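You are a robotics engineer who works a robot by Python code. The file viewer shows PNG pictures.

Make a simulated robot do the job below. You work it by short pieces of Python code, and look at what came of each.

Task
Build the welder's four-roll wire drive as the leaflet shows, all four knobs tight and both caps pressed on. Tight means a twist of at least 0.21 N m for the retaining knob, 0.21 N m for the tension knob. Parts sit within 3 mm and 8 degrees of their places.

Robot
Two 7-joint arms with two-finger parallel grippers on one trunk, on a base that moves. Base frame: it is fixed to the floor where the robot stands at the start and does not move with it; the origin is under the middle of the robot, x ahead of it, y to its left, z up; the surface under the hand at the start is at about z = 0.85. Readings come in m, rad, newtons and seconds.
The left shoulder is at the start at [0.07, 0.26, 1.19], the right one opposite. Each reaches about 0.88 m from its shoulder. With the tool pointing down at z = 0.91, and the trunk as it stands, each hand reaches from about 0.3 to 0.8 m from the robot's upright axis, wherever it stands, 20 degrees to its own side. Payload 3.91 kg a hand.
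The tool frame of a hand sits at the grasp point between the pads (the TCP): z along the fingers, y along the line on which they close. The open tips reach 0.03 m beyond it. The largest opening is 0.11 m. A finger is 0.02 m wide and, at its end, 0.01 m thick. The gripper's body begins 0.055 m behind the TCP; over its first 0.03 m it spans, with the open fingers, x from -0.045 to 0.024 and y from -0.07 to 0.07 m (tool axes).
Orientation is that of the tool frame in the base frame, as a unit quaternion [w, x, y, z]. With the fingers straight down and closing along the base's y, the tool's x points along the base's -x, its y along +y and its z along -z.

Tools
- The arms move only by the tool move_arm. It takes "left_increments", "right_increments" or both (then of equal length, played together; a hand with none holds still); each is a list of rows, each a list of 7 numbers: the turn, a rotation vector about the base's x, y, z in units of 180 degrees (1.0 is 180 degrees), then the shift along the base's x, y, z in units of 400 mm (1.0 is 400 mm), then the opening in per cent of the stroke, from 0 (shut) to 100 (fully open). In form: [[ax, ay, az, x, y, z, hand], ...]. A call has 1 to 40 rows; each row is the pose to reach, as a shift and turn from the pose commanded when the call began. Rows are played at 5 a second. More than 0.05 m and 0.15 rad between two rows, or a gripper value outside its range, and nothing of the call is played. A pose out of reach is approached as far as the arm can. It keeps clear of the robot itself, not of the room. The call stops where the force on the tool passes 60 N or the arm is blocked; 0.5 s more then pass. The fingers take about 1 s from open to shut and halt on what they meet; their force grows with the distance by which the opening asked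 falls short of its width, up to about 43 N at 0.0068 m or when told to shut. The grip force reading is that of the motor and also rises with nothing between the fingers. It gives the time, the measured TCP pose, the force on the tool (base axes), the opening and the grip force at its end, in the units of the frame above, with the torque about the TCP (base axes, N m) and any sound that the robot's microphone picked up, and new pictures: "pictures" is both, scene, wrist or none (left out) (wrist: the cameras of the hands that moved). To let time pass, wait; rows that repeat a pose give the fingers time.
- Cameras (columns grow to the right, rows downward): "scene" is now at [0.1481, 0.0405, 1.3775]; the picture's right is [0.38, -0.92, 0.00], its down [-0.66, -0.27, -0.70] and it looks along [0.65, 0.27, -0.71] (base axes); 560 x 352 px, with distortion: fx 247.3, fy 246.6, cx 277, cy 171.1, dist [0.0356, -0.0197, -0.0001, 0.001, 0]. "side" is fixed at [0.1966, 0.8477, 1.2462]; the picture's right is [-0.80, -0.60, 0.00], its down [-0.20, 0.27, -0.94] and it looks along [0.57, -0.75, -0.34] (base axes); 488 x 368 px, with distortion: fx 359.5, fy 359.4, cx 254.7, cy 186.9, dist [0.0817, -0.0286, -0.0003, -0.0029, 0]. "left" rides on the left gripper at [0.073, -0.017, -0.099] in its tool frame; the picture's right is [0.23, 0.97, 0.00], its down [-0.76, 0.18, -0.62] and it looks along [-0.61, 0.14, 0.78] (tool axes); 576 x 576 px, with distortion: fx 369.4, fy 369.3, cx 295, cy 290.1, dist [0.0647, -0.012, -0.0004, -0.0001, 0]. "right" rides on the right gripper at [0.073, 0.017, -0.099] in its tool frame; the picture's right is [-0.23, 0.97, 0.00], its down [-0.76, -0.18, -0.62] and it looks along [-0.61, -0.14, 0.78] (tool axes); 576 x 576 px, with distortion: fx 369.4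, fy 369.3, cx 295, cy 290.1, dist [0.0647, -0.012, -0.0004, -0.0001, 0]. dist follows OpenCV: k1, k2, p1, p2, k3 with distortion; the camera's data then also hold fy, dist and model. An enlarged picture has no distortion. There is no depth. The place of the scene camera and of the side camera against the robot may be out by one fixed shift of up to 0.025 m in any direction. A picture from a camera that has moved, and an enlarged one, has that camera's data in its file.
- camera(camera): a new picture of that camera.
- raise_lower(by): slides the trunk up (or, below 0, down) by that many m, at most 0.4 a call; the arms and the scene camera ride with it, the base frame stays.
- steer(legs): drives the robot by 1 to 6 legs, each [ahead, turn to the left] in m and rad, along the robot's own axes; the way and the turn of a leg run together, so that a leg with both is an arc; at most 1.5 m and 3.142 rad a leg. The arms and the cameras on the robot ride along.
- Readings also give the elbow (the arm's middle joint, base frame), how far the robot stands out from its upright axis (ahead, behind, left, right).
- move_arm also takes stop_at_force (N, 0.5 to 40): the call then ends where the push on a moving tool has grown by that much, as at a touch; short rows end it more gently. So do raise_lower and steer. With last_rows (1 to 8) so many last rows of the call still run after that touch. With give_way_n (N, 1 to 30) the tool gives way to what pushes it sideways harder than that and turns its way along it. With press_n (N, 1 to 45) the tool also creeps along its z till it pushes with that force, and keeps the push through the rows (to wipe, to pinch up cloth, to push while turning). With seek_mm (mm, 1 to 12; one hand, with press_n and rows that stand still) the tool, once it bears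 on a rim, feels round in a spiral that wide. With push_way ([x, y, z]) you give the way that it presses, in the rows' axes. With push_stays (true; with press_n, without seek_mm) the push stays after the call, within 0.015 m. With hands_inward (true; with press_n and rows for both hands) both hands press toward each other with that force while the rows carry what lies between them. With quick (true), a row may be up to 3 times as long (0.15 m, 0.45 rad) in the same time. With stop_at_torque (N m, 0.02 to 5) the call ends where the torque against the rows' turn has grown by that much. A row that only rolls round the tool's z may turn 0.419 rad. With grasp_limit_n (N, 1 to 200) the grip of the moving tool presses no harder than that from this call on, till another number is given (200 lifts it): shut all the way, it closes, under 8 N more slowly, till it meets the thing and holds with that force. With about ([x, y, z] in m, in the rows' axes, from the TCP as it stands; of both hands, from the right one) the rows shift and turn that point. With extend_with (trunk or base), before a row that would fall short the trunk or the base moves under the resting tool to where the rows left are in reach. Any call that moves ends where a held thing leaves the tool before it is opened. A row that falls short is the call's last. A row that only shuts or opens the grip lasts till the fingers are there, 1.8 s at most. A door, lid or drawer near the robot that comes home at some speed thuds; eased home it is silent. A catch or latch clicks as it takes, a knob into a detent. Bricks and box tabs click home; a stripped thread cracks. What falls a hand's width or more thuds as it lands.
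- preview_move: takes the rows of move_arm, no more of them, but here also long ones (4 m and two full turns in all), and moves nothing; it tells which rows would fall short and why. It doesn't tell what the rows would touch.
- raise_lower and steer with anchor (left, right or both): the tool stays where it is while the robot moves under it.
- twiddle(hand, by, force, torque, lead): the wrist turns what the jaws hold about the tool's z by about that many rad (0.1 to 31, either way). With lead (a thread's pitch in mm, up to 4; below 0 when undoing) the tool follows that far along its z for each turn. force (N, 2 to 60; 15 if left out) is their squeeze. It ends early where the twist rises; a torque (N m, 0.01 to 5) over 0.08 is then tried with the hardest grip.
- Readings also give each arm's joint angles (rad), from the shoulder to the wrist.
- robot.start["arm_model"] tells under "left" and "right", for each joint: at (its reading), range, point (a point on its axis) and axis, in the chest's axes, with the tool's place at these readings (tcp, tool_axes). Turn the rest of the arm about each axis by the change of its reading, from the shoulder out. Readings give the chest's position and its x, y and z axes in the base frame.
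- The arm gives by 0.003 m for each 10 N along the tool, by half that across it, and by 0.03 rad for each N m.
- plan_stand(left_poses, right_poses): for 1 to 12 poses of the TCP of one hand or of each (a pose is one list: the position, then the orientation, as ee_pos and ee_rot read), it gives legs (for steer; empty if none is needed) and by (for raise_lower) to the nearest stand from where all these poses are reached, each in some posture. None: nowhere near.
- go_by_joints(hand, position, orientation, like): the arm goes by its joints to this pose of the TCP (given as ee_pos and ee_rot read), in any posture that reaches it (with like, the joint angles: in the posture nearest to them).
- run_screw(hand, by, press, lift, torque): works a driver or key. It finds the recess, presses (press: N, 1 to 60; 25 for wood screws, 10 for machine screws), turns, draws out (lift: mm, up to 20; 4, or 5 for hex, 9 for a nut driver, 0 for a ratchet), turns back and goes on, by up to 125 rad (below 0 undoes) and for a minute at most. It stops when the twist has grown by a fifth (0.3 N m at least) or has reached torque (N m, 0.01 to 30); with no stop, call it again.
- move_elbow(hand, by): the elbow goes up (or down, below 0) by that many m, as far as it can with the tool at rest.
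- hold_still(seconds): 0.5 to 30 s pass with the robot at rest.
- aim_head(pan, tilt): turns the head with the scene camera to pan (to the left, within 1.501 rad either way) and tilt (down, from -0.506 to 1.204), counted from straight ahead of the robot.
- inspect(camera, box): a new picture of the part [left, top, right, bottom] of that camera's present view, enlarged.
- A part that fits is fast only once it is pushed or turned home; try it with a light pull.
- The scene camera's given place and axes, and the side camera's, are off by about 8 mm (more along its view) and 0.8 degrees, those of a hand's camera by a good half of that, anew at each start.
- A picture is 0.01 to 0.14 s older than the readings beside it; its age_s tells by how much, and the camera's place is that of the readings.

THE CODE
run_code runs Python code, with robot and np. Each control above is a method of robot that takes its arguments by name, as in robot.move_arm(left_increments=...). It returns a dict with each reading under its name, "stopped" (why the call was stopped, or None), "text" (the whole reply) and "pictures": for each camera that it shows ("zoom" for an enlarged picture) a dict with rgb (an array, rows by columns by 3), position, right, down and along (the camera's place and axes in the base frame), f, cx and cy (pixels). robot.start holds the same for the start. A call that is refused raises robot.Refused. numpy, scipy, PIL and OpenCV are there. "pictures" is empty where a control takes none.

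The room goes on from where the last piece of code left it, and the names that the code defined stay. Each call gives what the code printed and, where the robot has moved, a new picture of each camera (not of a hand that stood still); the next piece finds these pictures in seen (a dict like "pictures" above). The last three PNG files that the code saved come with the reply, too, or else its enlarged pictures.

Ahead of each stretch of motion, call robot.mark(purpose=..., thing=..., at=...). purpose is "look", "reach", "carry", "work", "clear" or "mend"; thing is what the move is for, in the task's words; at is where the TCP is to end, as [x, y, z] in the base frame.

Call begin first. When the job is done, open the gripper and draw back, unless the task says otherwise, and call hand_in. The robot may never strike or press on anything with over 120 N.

Request:
begin()

```text
The code runs in /workdir/runs/start0.
clock: 0.0
left_ee_pos: [0.5374, 0.3346, 1.1378]
left_ee_rot: [0.0, 0.0, 1.0, 0.001]
left_contact_force: [-0.7, -0.4, -0.8]
left_wrist_torque: [-0.01, 0.02, 0.0]
left_finger_gap: 0.11
left_finger_force: 0.0
left_joint angles: [2.309, 0.6, -2.142, 1.592, -1.459, 0.586, 2.421]
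left_elbow: [0.3234, 0.4545, 1.3982]
right_ee_pos: [0.5194, -0.0894, 1.1771]
right_ee_rot: [0.001, 0.0, 1.0, 0.0]
right_contact_force: [-0.5, 0.2, -0.2]
right_wrist_torque: [0.01, 0.01, 0.05]
right_finger_gap: 0.1101
right_finger_force: 0.1
right_joint angles: [2.606, -0.035, -2.543, 1.641, -0.487, 0.972, -3.011]
right_elbow: [0.2836, -0.2276, 1.504]
trunk travel left (down, up): [-0.7, 0.24]
robot x, y, heading: [-0.003, -0.0012, -0.001]
stands out: [0.592, 0.284, 0.536, 0.325]
chest position: [0.0008, -0.0004, 1.19]
chest axes: [[1.0, 0.0, -0.0002], [0.0, 1.0, -0.0001], [0.0002, 0.0001, 1.0]]
head pan, tilt: [0.391, 0.792]
at 0 s; pictures: scene, right, left, side
```

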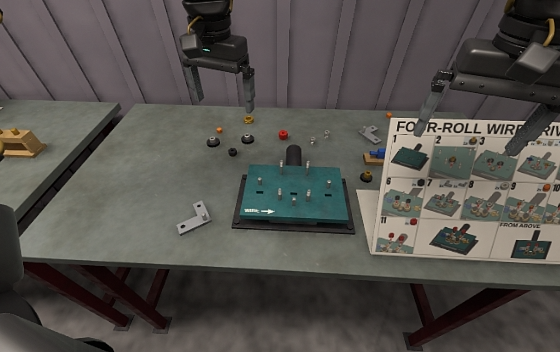

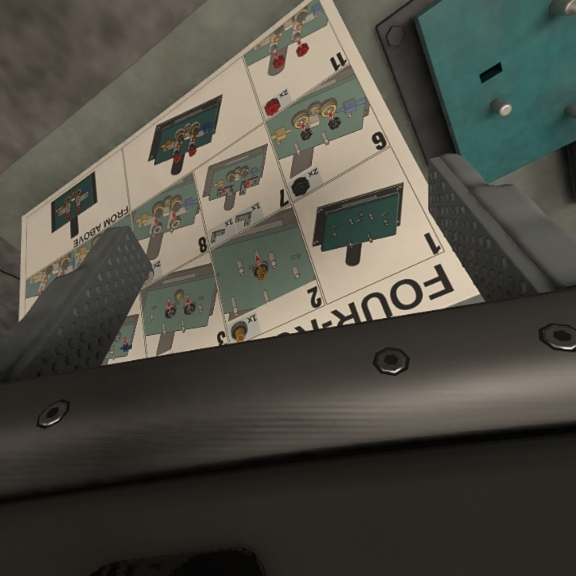

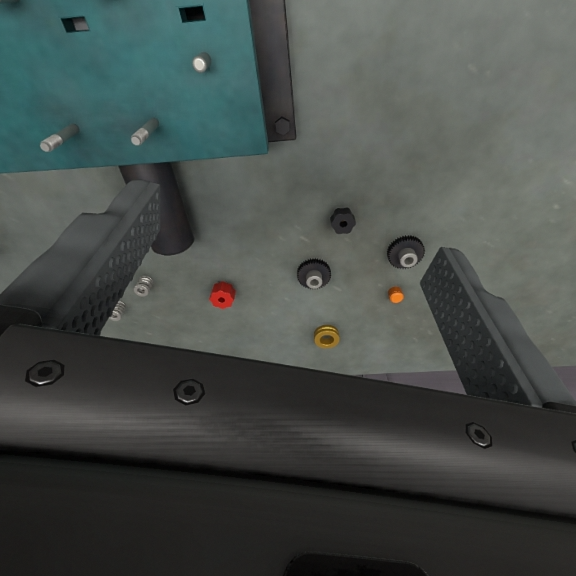

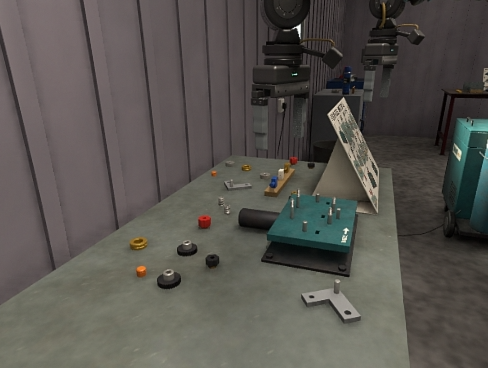

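```python
from PIL import Image
import json
print(robot.start.keys())
print(robot.start['arm_model'])
def save(p,name):
    Image.fromarray(p['rgb'].astype(np.uint8)).save(name)
r=robot.inspect(camera='scene',box=[365,110,560,265]); print(r['text']); print({k:(v if k!='rgb' else v.shape) for k,v in r['pictures']['zoom'].items()})
save(r['pictures']['zoom'],'a.png')
r=robot.inspect(camera='right',box=[0,0,480,380]); save(r['pictures']['zoom'],'b.png')
r=robot.inspect(camera='scene',box=[170,100,400,250]); save(r['pictures']['zoom'],'c.png')
```

```text
dict_keys(['stopped', 'text', 'clock', 'left_ee_pos', 'left_ee_rot', 'left_contact_force', 'left_wrist_torque', 'left_finger_gap', 'left_finger_force', 'left_joint angles', 'left_elbow', 'right_ee_pos', 'right_ee_rot', 'right_contact_force', 'right_wrist_torque', 'right_finger_gap', 'right_finger_force', 'right_joint angles', 'right_elbow', 'trunk travel left (down, up)', 'robot x, y, heading', 'stands out', 'chest position', 'chest axes', 'head pan, tilt', 'pictures', 'arm_model'])
{'left': {'at': [2.30872, 0.60039, -2.14152, 1.59261, -1.45997, 0.58626, 2.42112], 'range': [[-1.15192, 2.96706], [-0.40143, 2.56563], [-2.56563, 2.56563], [0.03491, 2.51327], [-1.46608, 1.46608], [-2.00713, 2.00713], [-3.00197, 3.00197]], 'point': [[0.0698, 0.1876, 0.0001], [0.0698, 0.26, 0.0001], [0.1391, 0.3241, 0.0632], [0.323, 0.4522, 0.2077], [0.5052, 0.3053, 0.2036], [0.5375, 0.3336, 0.139], [0.5375, 0.3336, 0.084]], 'axis': [[0.0, -1.0, -0.0001], [-0.6728, -0.0001, 0.7398], [-0.6104, -0.5649, -0.5553], [0.3404, 0.4459, -0.8278], [-0.6259, -0.5496, -0.5534], [-0.6598, 0.7515, -0.0001], [-0.0001, 0.0, 1.0]], 'slides': [False, False, False, False, False, False, False], 'tcp': [0.5375, 0.3336, -0.051], 'tool_axes': [[-1.0, 0.0001, -0.0001],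 [0.0001, 1.0, 0.0], [0.0001, 0.0, -1.0]]}, 'right': {'at': [2.60543, -0.03491, -2.54277, 1.64078, -0.48695, 0.9725, -3.00999], 'range': [[-1.15192, 2.96706], [-0.40143, 2.56563], [-2.56563, 2.56563], [0.03491, 2.51327], [-1.46608, 1.46608], [-2.00713, 2.00713], [-3.00197, 3.00197]], 'point': [[0.0698, -0.1879, 0.0001], [0.0698, -0.2603, 0.0001], [0.1277, -0.2564, 0.0976], [0.2846, -0.2297, 0.3116], [0.4557, -0.0975, 0.2217], [0.5192, -0.0891, 0.1781], [0.5193, -0.0891, 0.1231]], 'axis': [[0.0, -1.0, -0.0001], [0.8598, 0.0001, -0.5107], [0.5104, 0.0348, 0.8593], [-0.4994, 0.8254, 0.2632], [0.5581, 0.0741, 0.8265], [-0.1313, 0.9913, -0.0003], [0.0003, -0.0002, -1.0]], 'slides': [False, False, False, False, False, False, False], 'tcp': [0.5193, -0.0891, -0.0119], 'tool_axes': [[-1.0, 0.0, -0.0003], [0.0, 1.0, -0.0002], [0.0003, -0.0002, -1.0]]}}
2.27 times; it has an f, cx and cy of its own
{'position': array([0.1481, 0.0405, 1.3775]), 'right': array([ 3.803e-01, -9.249e-01,  1.000e-04]), 'down': array([-0.6591, -0.2711, -0.7014]), 'along': array([ 0.6487,  0.2667, -0.7127]), 'f': 561.1, 'cx': -108.9, 'cy': 138.1, 'age_s': 0.1, 'rgb': (350, 560, 3)}
at 0 s; pictures: a.png, b.png, c.png
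```

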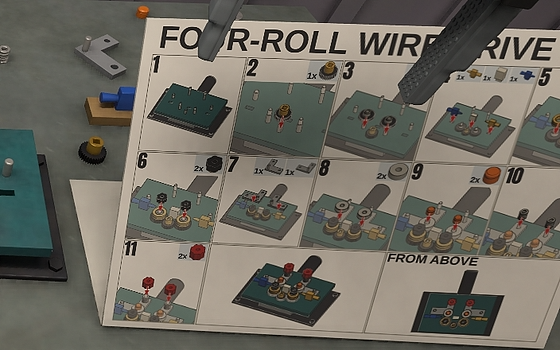

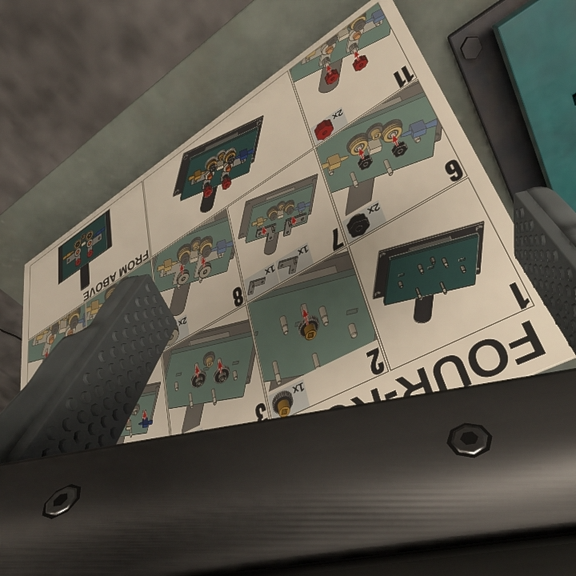

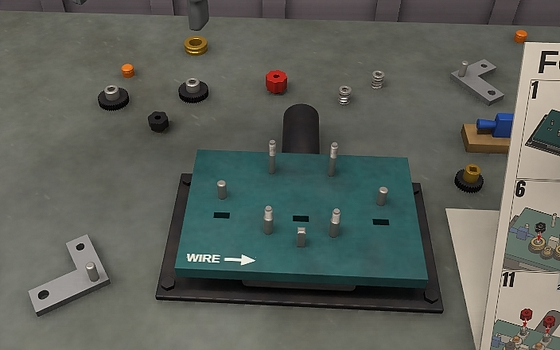

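```python
def zoom(cam,box,name=None):
    r=robot.inspect(camera=cam,box=[int(b) for b in box]); p=r['pictures']['zoom']
    if name: save(p,name)
    return p
def mosaic(ps,name,cols=2):
    ims=[p['rgb'] if isinstance(p,dict) else p for p in ps]
    h=max(i.shape[0] for i in ims); w=max(i.shape[1] for i in ims)
    rows=(len(ims)+cols-1)//cols
    M=np.zeros((rows*h,cols*w,3),np.uint8)
    for k,i in enumerate(ims):
        M[(k//cols)*h:(k//cols)*h+i.shape[0],(k%cols)*w:(k%cols)*w+i.shape[1]]=i
    Image.fromarray(M).save(name)
ps=[zoom('scene',b) for b in ([385,128,470,182],[455,128,540,182],[378,172,463,226],[450,175,535,229],[475,128,560,182],[475,175,560,229],[372,208,457,262],[475,213,560,267])]
mosaic(ps[:4],'a.png');mosaic(ps[4:],'b.png')
```

```text
at 0 s; pictures: a.png, b.png
```

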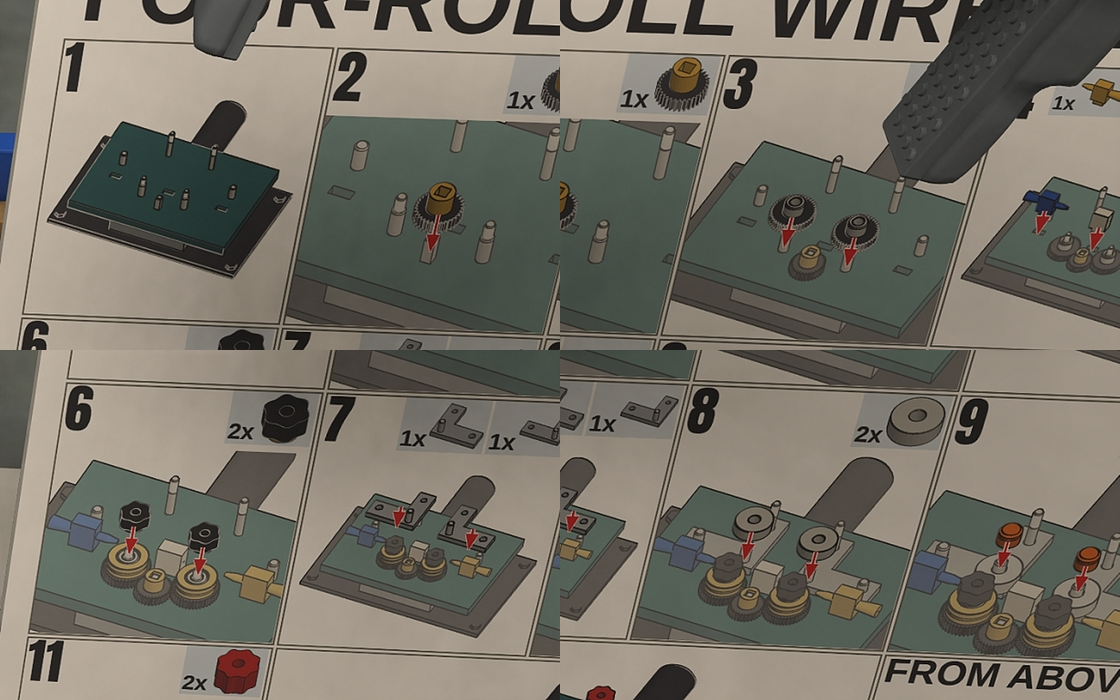

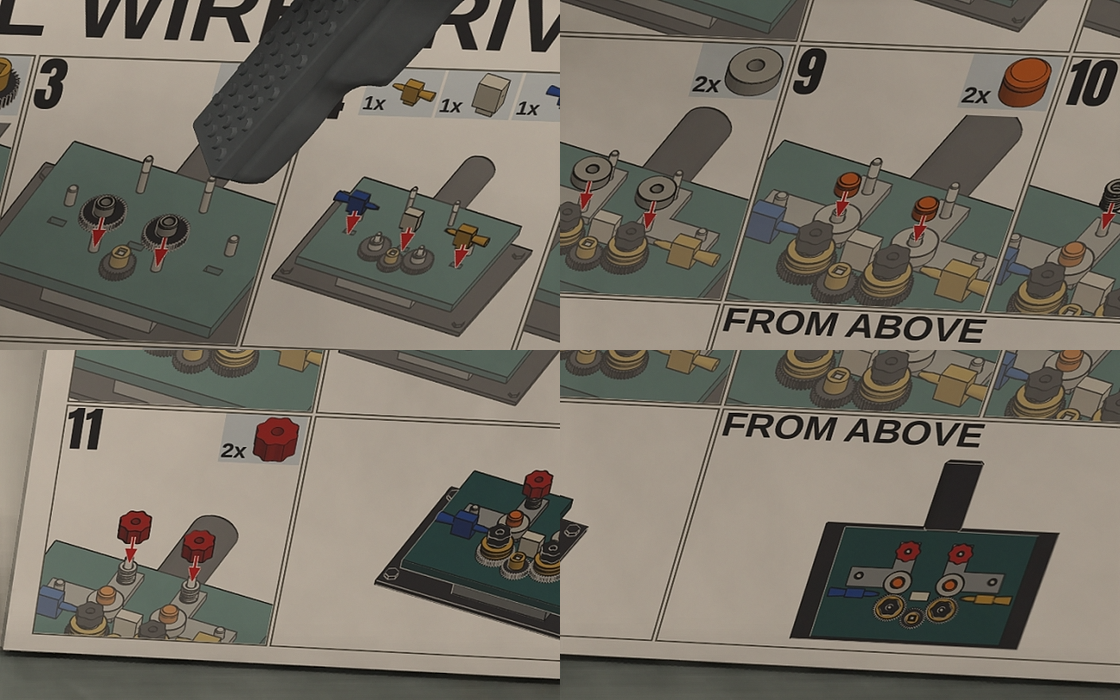

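```python
ps=[zoom('side',b) for b in ([200,145,330,215],[110,200,250,300],[250,180,380,280],[280,260,380,335])]
mosaic(ps,'a.png')
ps=[zoom('side',b) for b in ([205,150,285,200],[255,148,335,200])]
mosaic(ps,'b.png')
ps=[zoom('scene',b) for b in ([420,215,500,265],[495,220,560,262])]
mosaic(ps,'c.png')
```

```text
at 0 s; pictures: a.png, b.png, c.png
```

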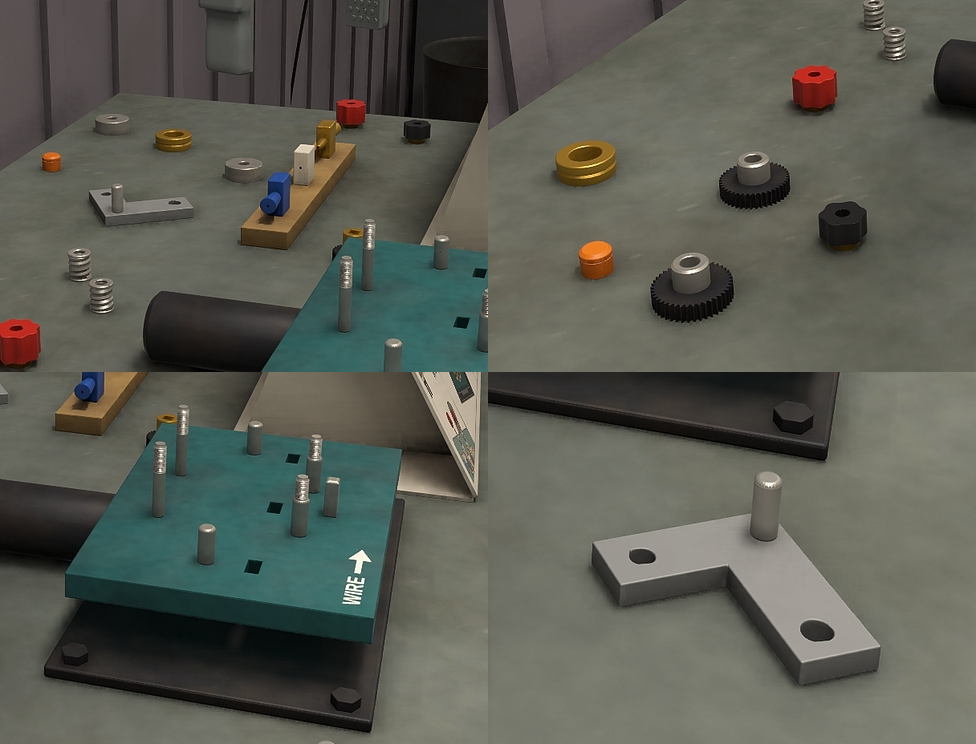

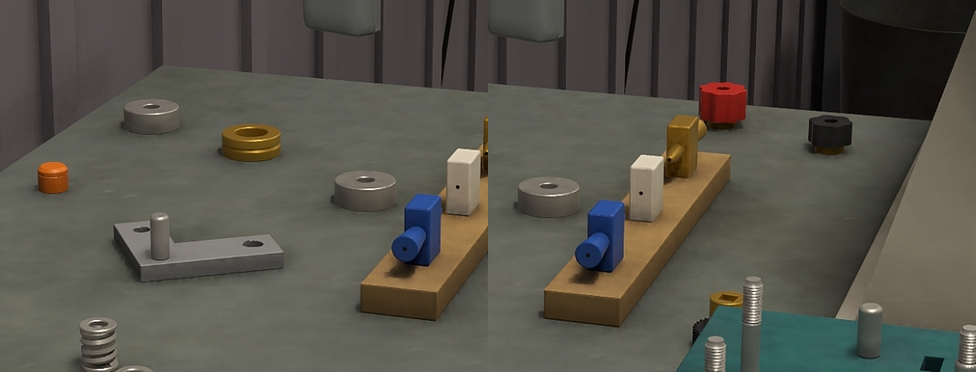

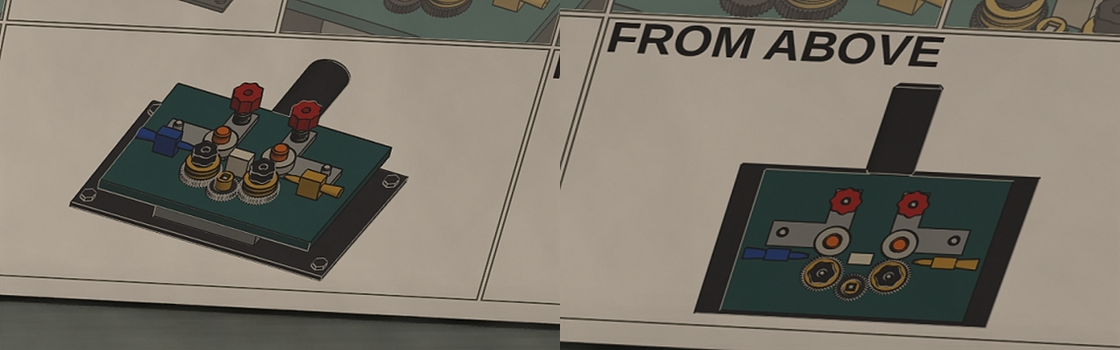

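```python
for k,p in robot.start['pictures'].items():
    print(k,{a:(b if a!='rgb' else b.shape) for a,b in p.items()})
ps=[zoom('left',b) for b in ([0,0,240,240],[290,190,440,350],[90,240,250,340],[0,0,120,120])]
mosaic(ps,'a.png')
ps=[zoom('right',b) for b in ([10,220,140,370],[90,270,200,380],[440,0,576,180],[200,130,280,210])]
mosaic(ps,'b.png')
```

```text
scene {'position': array([0.1481, 0.0405, 1.3775]), 'right': array([ 3.803e-01, -9.249e-01,  1.000e-04]), 'down': array([-0.6591, -0.2711, -0.7014]), 'along': array([ 0.6487,  0.2667, -0.7127]), 'f': 247.3, 'cx': 277.0, 'cy': 171.1, 'fy': 246.6, 'dist': array([ 0.0356, -0.0197, -0.0001,  0.001 ,  0.    ]), 'model': 'radial', 'age_s': 0.1, 'rgb': (352, 560, 3)}
right {'position': array([ 0.4461, -0.0733,  1.277 ]), 'right': array([0.2268, 0.9739, 0.001 ]), 'down': array([ 0.7618, -0.1781,  0.6228]), 'along': array([ 0.6068, -0.1405, -0.7823]), 'f': 369.4, 'cx': 295.0, 'cy': 290.1, 'fy': 369.3, 'dist': array([ 0.0647, -0.012 , -0.0004, -0.0001,  0.    ]), 'model': 'radial', 'age_s': 0.116, 'rgb': (576, 576, 3)}
left {'position': array([0.4657, 0.3168, 1.2379]), 'right': array([-2.276e-01,  9.738e-01,  7.000e-04]), 'down': array([0.7613, 0.1775, 0.6238]), 'along': array([ 0.6072,  0.1425, -0.7816]), 'f': 369.4, 'cx': 295.0, 'cy': 290.1, 'fy': 369.3, 'dist': array([ 0.0647, -0.012 , -0.0004, -0.0001,  0.    ]), 'model': 'radial', 'age_s': 0.116, 'rgb': (576, 576, 3)}
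side {'position': array([0.1966, 0.8477, 1.2462]), 'right': array([-0.7975, -0.6034,  0.    ]), 'down': array([-0.2033,  0.2687, -0.9415]), 'along': array([ 0.5681, -0.7508, -0.337 ]), 'f': 359.5, 'cx': 254.7, 'cy': 186.9, 'fy': 359.4, 'dist': array([ 0.0817, -0.0286, -0.0003, -0.0029,  0.    ]), 'model': 'radial', 'age_s': 0.123, 'rgb': (368, 488, 3)}
at 0 s; pictures: a.png, b.png
```

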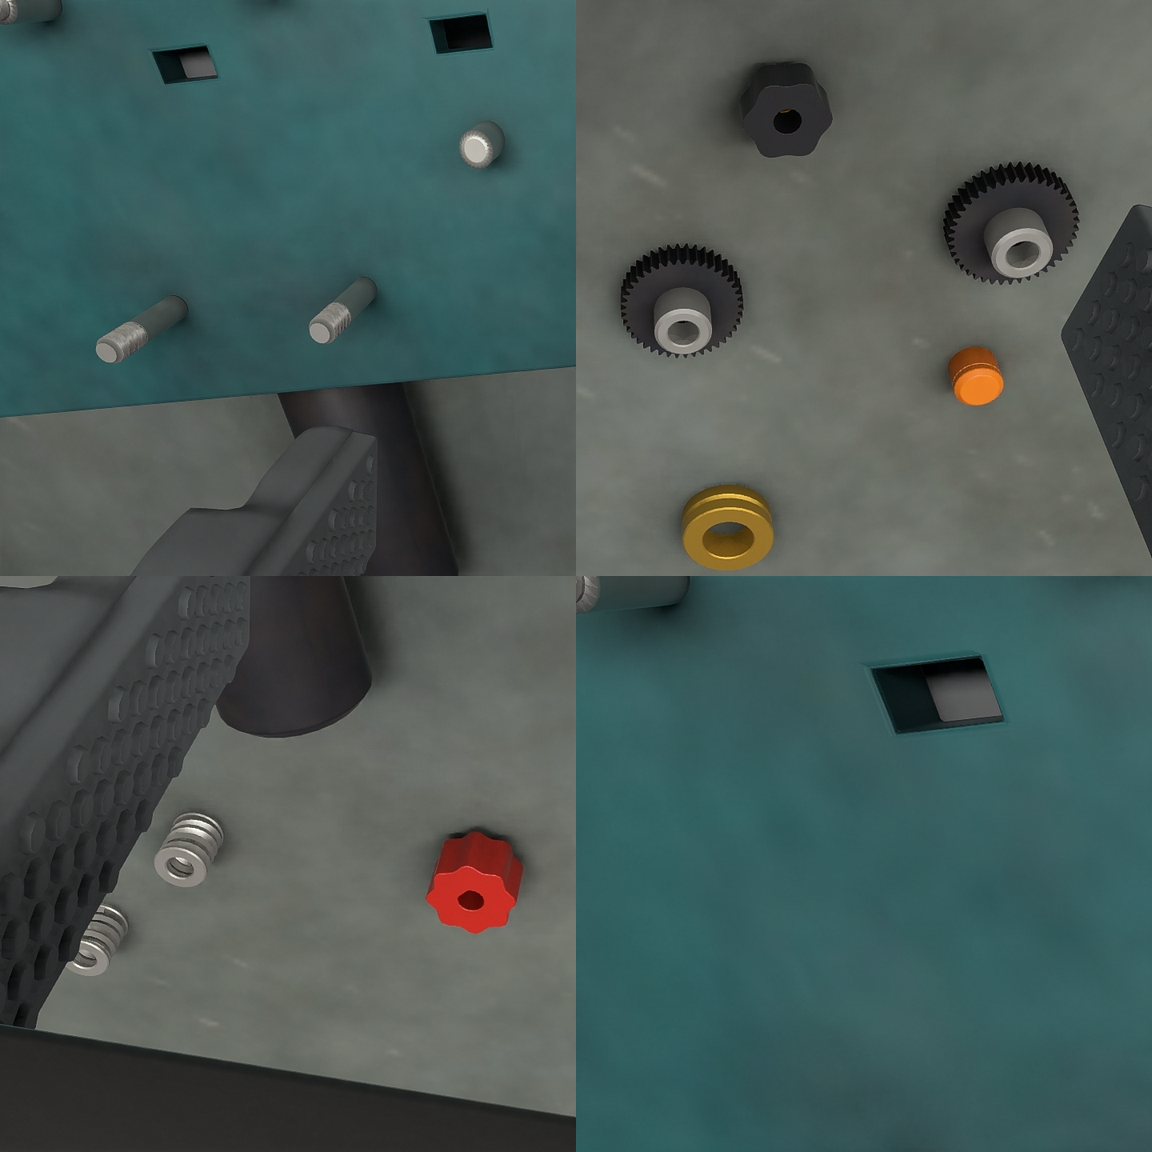

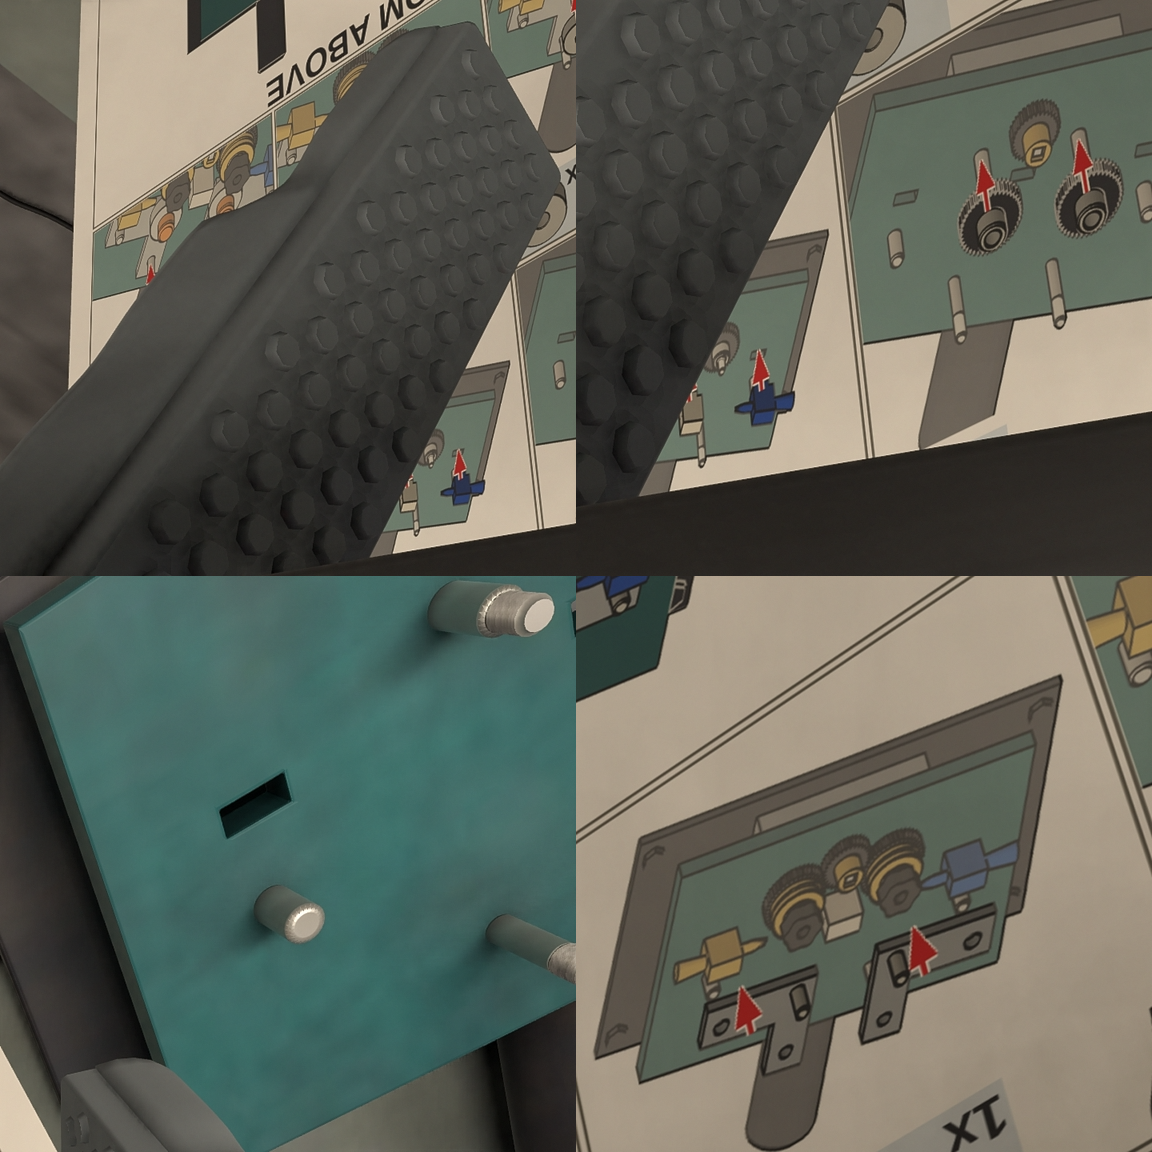

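```python
import cv2
from scipy.spatial.transform import Rotation as Rot
from scipy.optimize import least_squares
def Rm(p): 
    R=np.array([p['right'],p['down'],p['along']],float); u,s,vt=np.linalg.svd(R); return u@vt   # rows
def Kd(p):
    return np.array([[p['f'],0,p['cx']],[0,p.get('fy',p['f']),p['cy']],[0,0,1.]]), np.array(p.get('dist',np.zeros(5)),float)
def ray(p,u,v):
    K,d=Kd(p); n=cv2.undistortPoints(np.array([[[u,v]]],float),K,d)[0,0]
    w=Rm(p).T@np.array([n[0],n[1],1.]); return np.array(p['position'],float),w/np.linalg.norm(w)
def proj(p,X):
    K,d=Kd(p); X=np.atleast_2d(X); c=(X-p['position'])@Rm(p).T
    return cv2.projectPoints(c,np.zeros(3),np.zeros(3),K,d)[0][:,0]
def onz(p,u,v,z):
    o,w=ray(p,u,v); return o+w*(z-o[2])/w[2]
def tri(obs):
    A=np.zeros((3,3));b=np.zeros(3);rs=[ray(*o) for o in obs]
    for o,w in rs:
        M=np.eye(3)-np.outer(w,w);A+=M;b+=M@o
    X=np.linalg.solve(A,b); return X,[round(1000*np.linalg.norm(np.cross(X-o,w)),1) for o,w in rs]
np.set_printoptions(precision=4,suppress=True,linewidth=150)
S=robot.start['pictures']
zs=zoom('scene',[170,100,400,250]); zd=zoom('side',[250,180,380,280]); zl=zoom('left',[0,0,240,240]); zr=zoom('right',[440,0,576,180])
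zd2=zoom('side',[110,200,250,300]); zl2=zoom('left',[290,190,440,350]); zd3=zoom('side',[200,145,330,215])
T={'studL':[(zs,272,142),(zd,160,444-372),(zl,321,332)],
'studR':[(zs,334,144),(zd,183,407-372),(zl,108,351)],
'pivL':[(zs,221,183),(zd,207,527-372),(zl,477,149)],
'pivR':[(zs,383,189),(zd,255,424-372),(zr,306,921-576)],
'postR':[(zs,335,210),(zd,317,437-372),(zr,538,614-576)],
'postL':[(zs,268,207),(zd,303,477-372)],
'shaft':[(zs,301,229),(zd,333,480-372)],
'slotL':[(zs,221,215),(zd,254,567-372),(zl,461,33)],
'slotC':[(zs,301,218),(zd,274,508-372),(zl,185,64)],
'slotR':[(zs,380,222),(zd,293,458-372),(zr,255,804-576)],
'gearA':[(zs,112,89),(zd2,689-488,261),(zl2,1023-576,254)],
'gearB':[(zs,193,82),(zd2,754-488,159),(zl2,683-576,331)],
'knobK1':[(zs,157,116),(zd2,843-488,212),(zl2,787-576,120)],
'cap1':[(zs,127,67),(zd2,595-488,248),(zl2,978-576,384)],
'roll1':[(zs,195,42),(zd2,585-488,153),(zl2,728-576,539)],
}
for k,o in T.items(): print(k,*tri(o))
for n,(u,v) in dict(brg1=(112,119),roll2=(173,134),brg2=(243,163),cap2=(51,156),red2=(351,103),blk2=(417,123),blue=(279,175),white=(304,147),brass=(327,122),arm2pin=(118,186),spr1=(78,252),spr2=(102,283),pinion=(353,233)).items():
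    print(n,onz(zd3,u,v,0.865),onz(zd3,u,v,0.885))
```

```text
studL [0.5781 0.2116 0.9483] [np.float64(6.4), np.float64(5.7), np.float64(9.6)]
studR [0.6003 0.1468 0.9477] [np.float64(5.1), np.float64(5.6), np.float64(8.8)]
pivL [0.5227 0.2495 0.9238] [np.float64(7.9), np.float64(5.7), np.float64(10.4)]
pivR [0.5727 0.0822 0.9272] [np.float64(4.5), np.float64(5.2), np.float64(6.4)]
postR [0.5125 0.1173 0.9436] [np.float64(4.2), np.float64(5.2), np.float64(6.2)]
postL [0.4974 0.1771 0.94  ] [np.float64(1.5), np.float64(1.5)]
shaft [0.4943 0.1404 0.9263] [np.float64(1.6), np.float64(1.6)]
slotL [0.4976 0.2389 0.9025] [np.float64(7.7), np.float64(5.6), np.float64(10.4)]
slotC [0.526  0.1574 0.9007] [np.float64(6.5), np.float64(5.6), np.float64(9.8)]
slotR [0.5464 0.0752 0.9067] [np.float64(4.1), np.float64(5.7), np.float64(6.2)]
gearA [0.6679 0.4901 0.8781] [np.float64(8.8), np.float64(2.7), np.float64(10.6)]
gearB [0.7256 0.3922 0.8762] [np.float64(8.3), np.float64(3.5), np.float64(10.6)]
knobK1 [0.6419 0.403  0.8748] [np.float64(7.7), np.float64(3.5), np.float64(9.9)]
cap1 [0.7289 0.5036 0.8699] [np.float64(7.3), np.float64(2.1), np.float64(8.8)]
roll1 [0.8263 0.4396 0.869 ] [np.float64(6.8), np.float64(2.6), np.float64(8.8)]
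brg1 [ 1.0886 -0.1714  0.865 ] [ 1.0418 -0.1179  0.885 ]
roll2 [ 1.0041 -0.1664  0.865 ] [ 0.9617 -0.1132  0.885 ]
brg2 [ 0.8928 -0.1309  0.865 ] [ 0.8563 -0.0795  0.885 ]
cap2 [ 1.0504 -0.0391  0.865 ] [1.0056 0.0075 0.885 ]
red2 [ 0.9244 -0.3752  0.865 ] [ 0.8862 -0.311   0.885 ]
blk2 [ 0.8294 -0.3486  0.865 ] [ 0.7962 -0.2858  0.885 ]
blue [ 0.8459 -0.1213  0.865 ] [ 0.8118 -0.0705  0.885 ]
white [ 0.8755 -0.208   0.865 ] [ 0.8399 -0.1526  0.885 ]
brass [ 0.905  -0.2961  0.865 ] [ 0.8678 -0.2361  0.885 ]
arm2pin [ 0.9418 -0.0096  0.865 ] [0.9027 0.0354 0.885 ]
spr1 [0.8622 0.1307 0.865 ] [0.8273 0.1684 0.885 ]
spr2 [0.8065 0.1663 0.865 ] [0.7745 0.2021 0.885 ]
pinion [ 0.7145 -0.0334  0.865 ] [0.6874 0.0129 0.885 ]
at 0 s; pictures: 033_zoom.png, 034_zoom.png, 035_zoom.png
```

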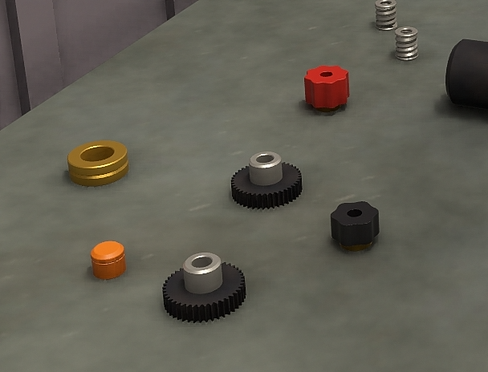

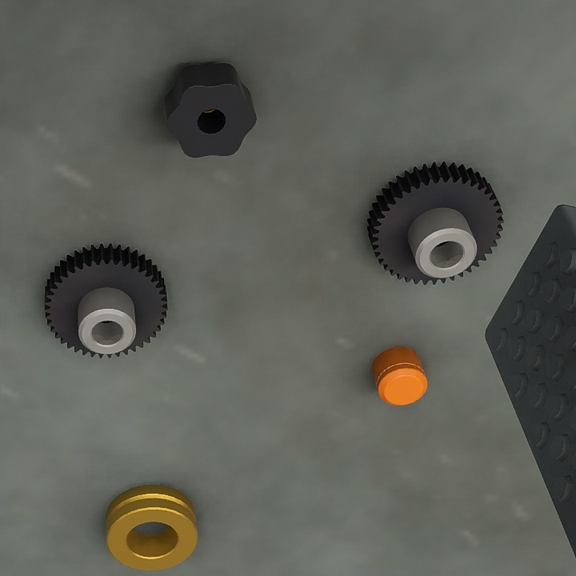

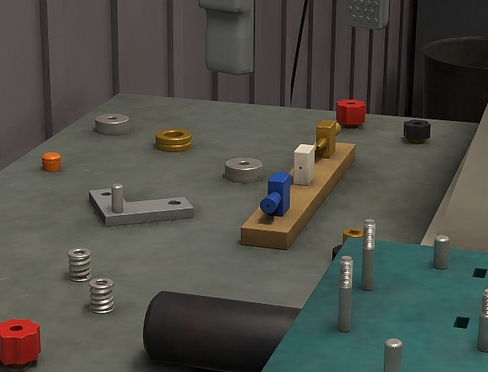

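```python
def Rdown(yaw):  # tool pointing down, yaw 0 => tool x = -base x
    return Rot.from_euler('z',yaw).as_matrix()@np.diag([-1.,1,-1])
def quat(R):
    q=Rot.from_matrix(R).as_quat(); return [float(q[3]),float(q[0]),float(q[1]),float(q[2])]
def Rq(q): return Rot.from_quat([q[1],q[2],q[3],q[0]]).as_matrix()
def pose(p,yaw): return [float(a) for a in p]+quat(Rdown(yaw))
y0=0.29
L=[pose([0.826,0.44,0.885],y0),pose([0.73,0.50,0.885],y0),pose([0.50,0.177,0.94],y0),pose([0.6,0.147,0.96],y0)]
R_=[pose([1.07,-0.16,0.885],y0),pose([1.04,-0.03,0.885],y0),pose([0.90,-0.34,0.9],y0),pose([0.51,0.117,0.94],y0)]
for kw in (dict(left_poses=L),dict(right_poses=R_),dict(left_poses=L,right_poses=R_),dict(right_poses=R_[:1]),dict(right_poses=R_[2:]),dict(right_poses=[pose([0.71,-0.03,0.885],y0),R_[3]])):
    try:
        r=robot.plan_stand(**kw); print(r['text'] if r else r)
    except Exception as e: print('ERR',e)
for n,(u,v) in dict(fl=(20,258),fr=(540,289),bl=(128,104),br=(390,111),leafBL=(370,253),leafTL=(390,118),leafback=(356,190),arm1=(197,218)).items(): print(n,onz(S['scene'],u,v,0.85))
print(tri([(S['scene'],390,118),(S['side'],328,113)]),tri([(S['scene'],370,253),(S['side'],377,213)]))
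```

```text
legs: [[0.0, 0.588], [0.2704, 0.0], [0.0, -0.588]]
by: 0.0
legs: [[0.0, -0.464], [0.3354, 0.0], [0.0, 1.511]]
by: 0.0
legs: None
by: None
legs: [[0.0, -0.166], [0.4562, 0.0], [0.0, 0.428]]
by: 0.1
legs: [[0.225, 0.0], [0.0, 0.262]]
by: -0.1
legs: [[0.075, 0.0], [0.0, 0.262]]
by: 0.0
fl [0.1638 0.6593 0.85  ]
fr [ 0.5203 -0.3788  0.85  ]
bl [0.7515 0.9381 0.85  ]
br [ 1.0997 -0.0434  0.85  ]
leafBL [ 0.4686 -0.053   0.85  ]
leafTL [ 1.0492 -0.0477  0.85  ]
leafback [0.6433 0.0074 0.85  ]
arm1 [0.3984 0.3608 0.85  ]
(array([ 0.6062, -0.004 ,  1.1118]), [np.float64(2.2), np.float64(2.2)]) (array([ 0.4677, -0.0521,  0.8556]), [np.float64(2.2), np.float64(2.2)])
at 0 s; pictures: scene, side
```

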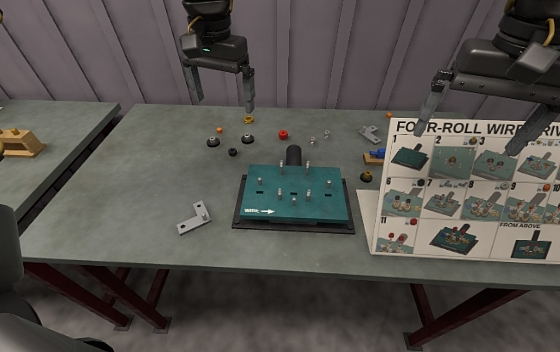

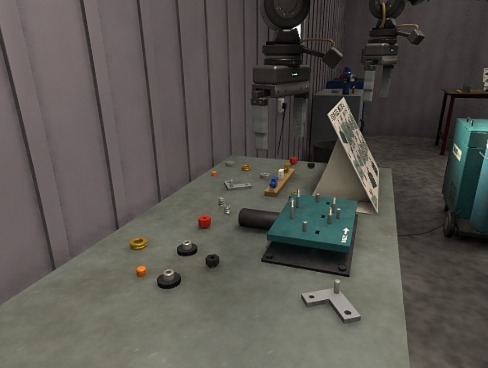

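```python
import time, pickle
SZ={'scene':(560,352),'side':(488,368),'left':(576,576),'right':(576,576)}
def hires(cam,box=None,scale=4,name=None):
    W,H=SZ[cam]
    if box is None: box=[0,0,W,H]
    box=[max(0,int(box[0])),max(0,int(box[1])),min(W,int(box[2])),min(H,int(box[3]))]
    tw,th=W/scale,H/scale
    nx=max(1,int(np.ceil((box[2]-box[0]-tw)/(tw*0.88)))+1); ny=max(1,int(np.ceil((box[3]-box[1]-th)/(th*0.88)))+1)
    xs=np.linspace(box[0],max(box[0],box[2]-tw),nx); ys=np.linspace(box[1],max(box[1],box[3]-th),ny)
    tiles=[zoom(cam,[x,y,min(W,x+tw),min(H,y+th)]) for y in ys for x in xs]
    f=float(np.median([t['f'] for t in tiles]))
    x0=min(-t['cx']/t['f'] for t in tiles); x1=max((W-1-t['cx'])/t['f'] for t in tiles)
    y0=min(-t['cy']/t['f'] for t in tiles); y1=max((H-1-t['cy'])/t['f'] for t in tiles)
    w=int((x1-x0)*f)+1;h=int((y1-y0)*f)+1; cx=-x0*f; cy=-y0*f
    acc=np.zeros((h,w,3),np.float32); wt=np.zeros((h,w),np.float32)
    yy,xx=np.mgrid[:H,:W]; wgt=(np.minimum(np.minimum(xx,W-1-xx),np.minimum(yy,H-1-yy)).astype(np.float32))**2
    for t in tiles:
        s=f/t['f']; M=np.array([[s,0,cx-s*t['cx']],[0,s,cy-s*t['cy']]])
        ww=cv2.warpAffine(wgt,M,(w,h)); acc+=cv2.warpAffine(t['rgb'].astype(np.float32),M,(w,h),flags=cv2.INTER_CUBIC,borderMode=cv2.BORDER_REPLICATE)*ww[...,None]; wt+=ww
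    img=np.clip(acc/np.maximum(wt,1e-6)[...,None],0,255).astype(np.uint8)
    p={k:tiles[0][k] for k in ('position','right','down','along')}; p.update(f=f,cx=cx,cy=cy,rgb=img,cam=cam)
    if name: save(p,name)
    return p
t0=time.time()
H0={}
H0['scene']=hires('scene',[165,100,400,245],6,'a.png')
H0['side']=hires('side',[120,145,380,330],6,'b.png')
H0['left']=hires('left',[0,0,440,360],3,'c.png')
H0['right']=hires('right',[370,0,576,190],4)
print(time.time()-t0,{k:(v['rgb'].shape,v['f']) for k,v in H0.items()})
```

```text
29.644984483718872 {'scene': ((868, 1402, 3), 1475.2), 'side': ((1110, 1558, 3), 2176.2), 'left': ((1070, 1301, 3), 1120.1), 'right': ((758, 820, 3), 1517.75)}
at 0 s; pictures: a.png, b.png, c.png
```

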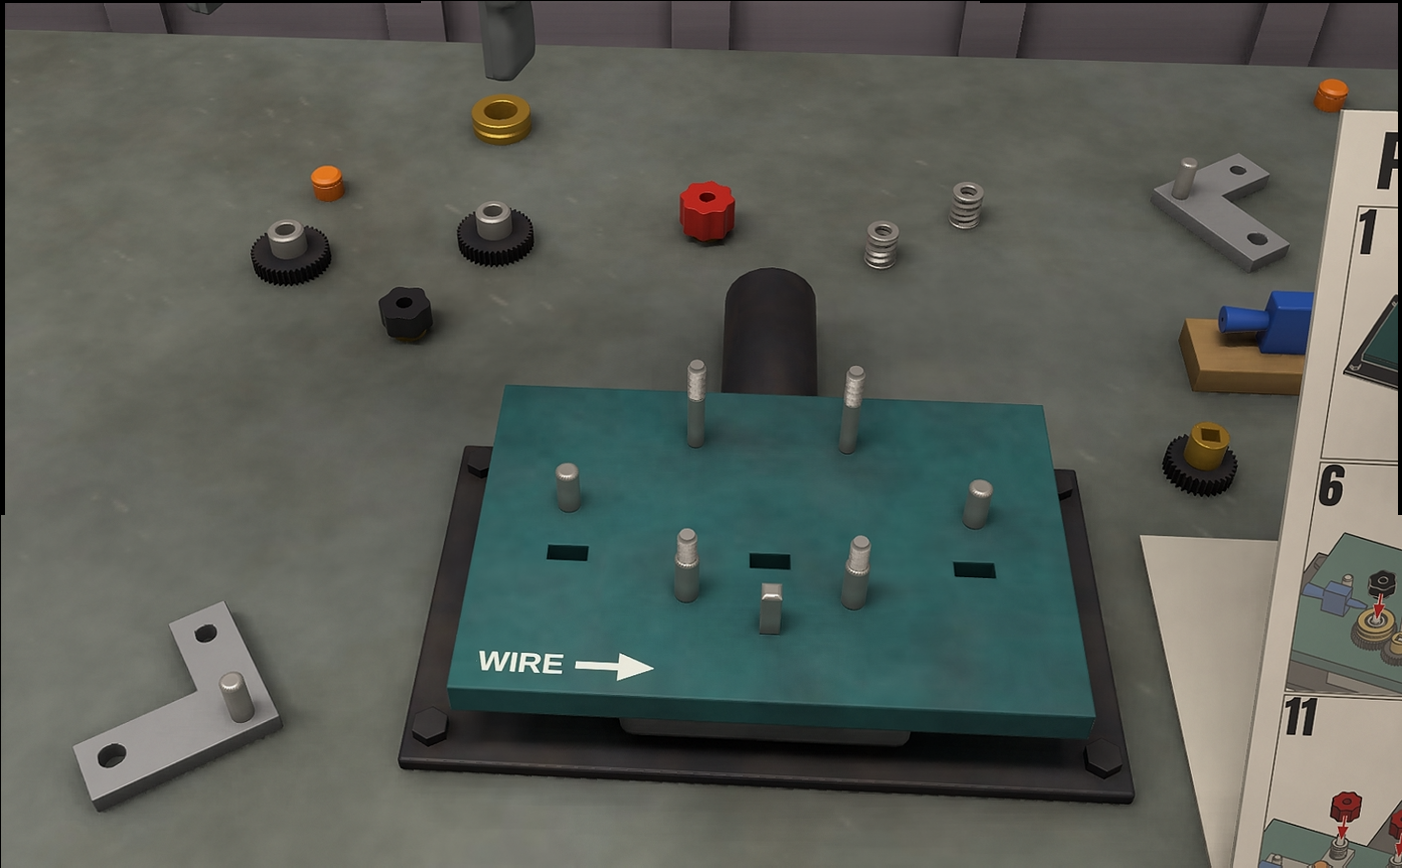

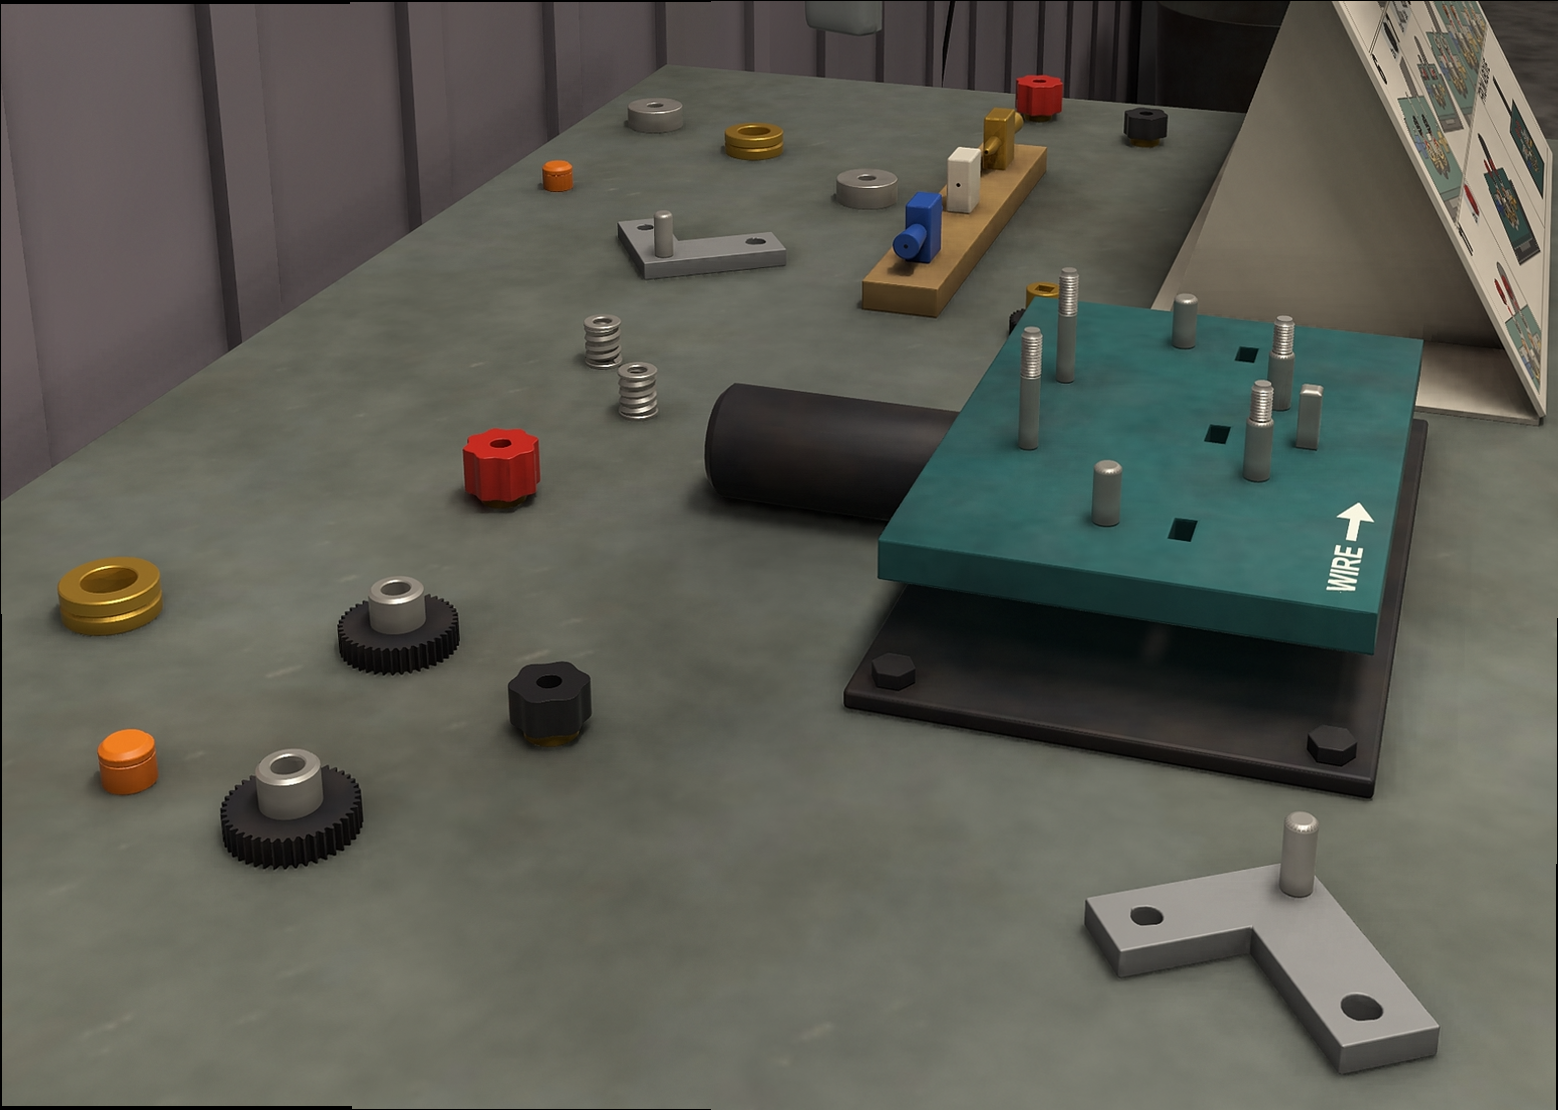

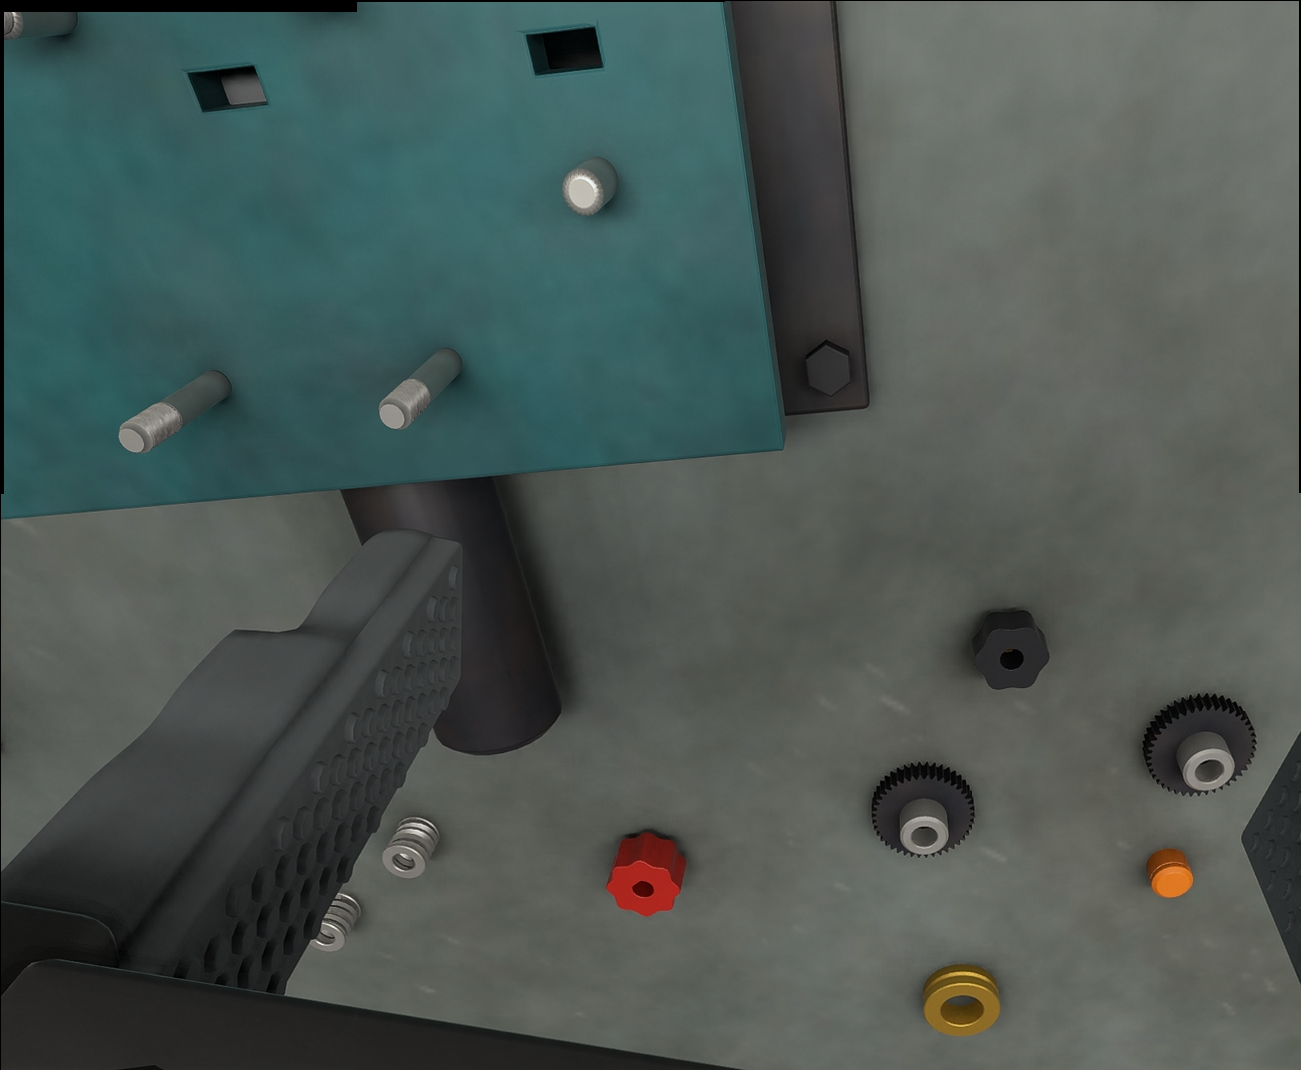

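```python
robot.mark(purpose='look',thing='leaflet and the floor before the bench',at=[0.5194,-0.0894,1.1771])
r=robot.aim_head(pan=0.0,tilt=1.0)
print(r['text'])
save(H0['right'],'b.png')
```

```text
clock: 1.3
left_ee_pos: [0.5374, 0.3346, 1.1377]
left_ee_rot: [0.0, 0.0, 1.0, 0.001]
left_contact_force: [0.1, 0.1, -0.1]
left_wrist_torque: [-0.04, 0.02, 0.02]
left_finger_gap: 0.11
left_finger_force: 0.0
left_joint angles: [2.309, 0.6, -2.142, 1.592, -1.459, 0.586, 2.421]
left_elbow: [0.3234, 0.4545, 1.3982]
right_ee_pos: [0.5194, -0.0894, 1.1771]
right_ee_rot: [0.001, 0.0, 1.0, 0.0]
right_contact_force: [-0.2, -0.7, 1.1]
right_wrist_torque: [0.02, 0.01, -0.01]
right_finger_gap: 0.1101
right_finger_force: 0.1
right_joint angles: [2.606, -0.035, -2.543, 1.641, -0.487, 0.972, -3.011]
right_elbow: [0.2841, -0.232, 1.5008]
trunk travel left (down, up): [-0.7, 0.24]
robot x, y, heading: [-0.003, -0.0012, -0.001]
stands out: [0.592, 0.284, 0.536, 0.325]
chest position: [0.0008, -0.0004, 1.19]
chest axes: [[1.0, 0.0, -0.0002], [0.0, 1.0, -0.0002], [0.0002, 0.0002, 1.0]]
head pan, tilt: [0.0, 1.0]
at 1 s; pictures: scene, side, b.png
```

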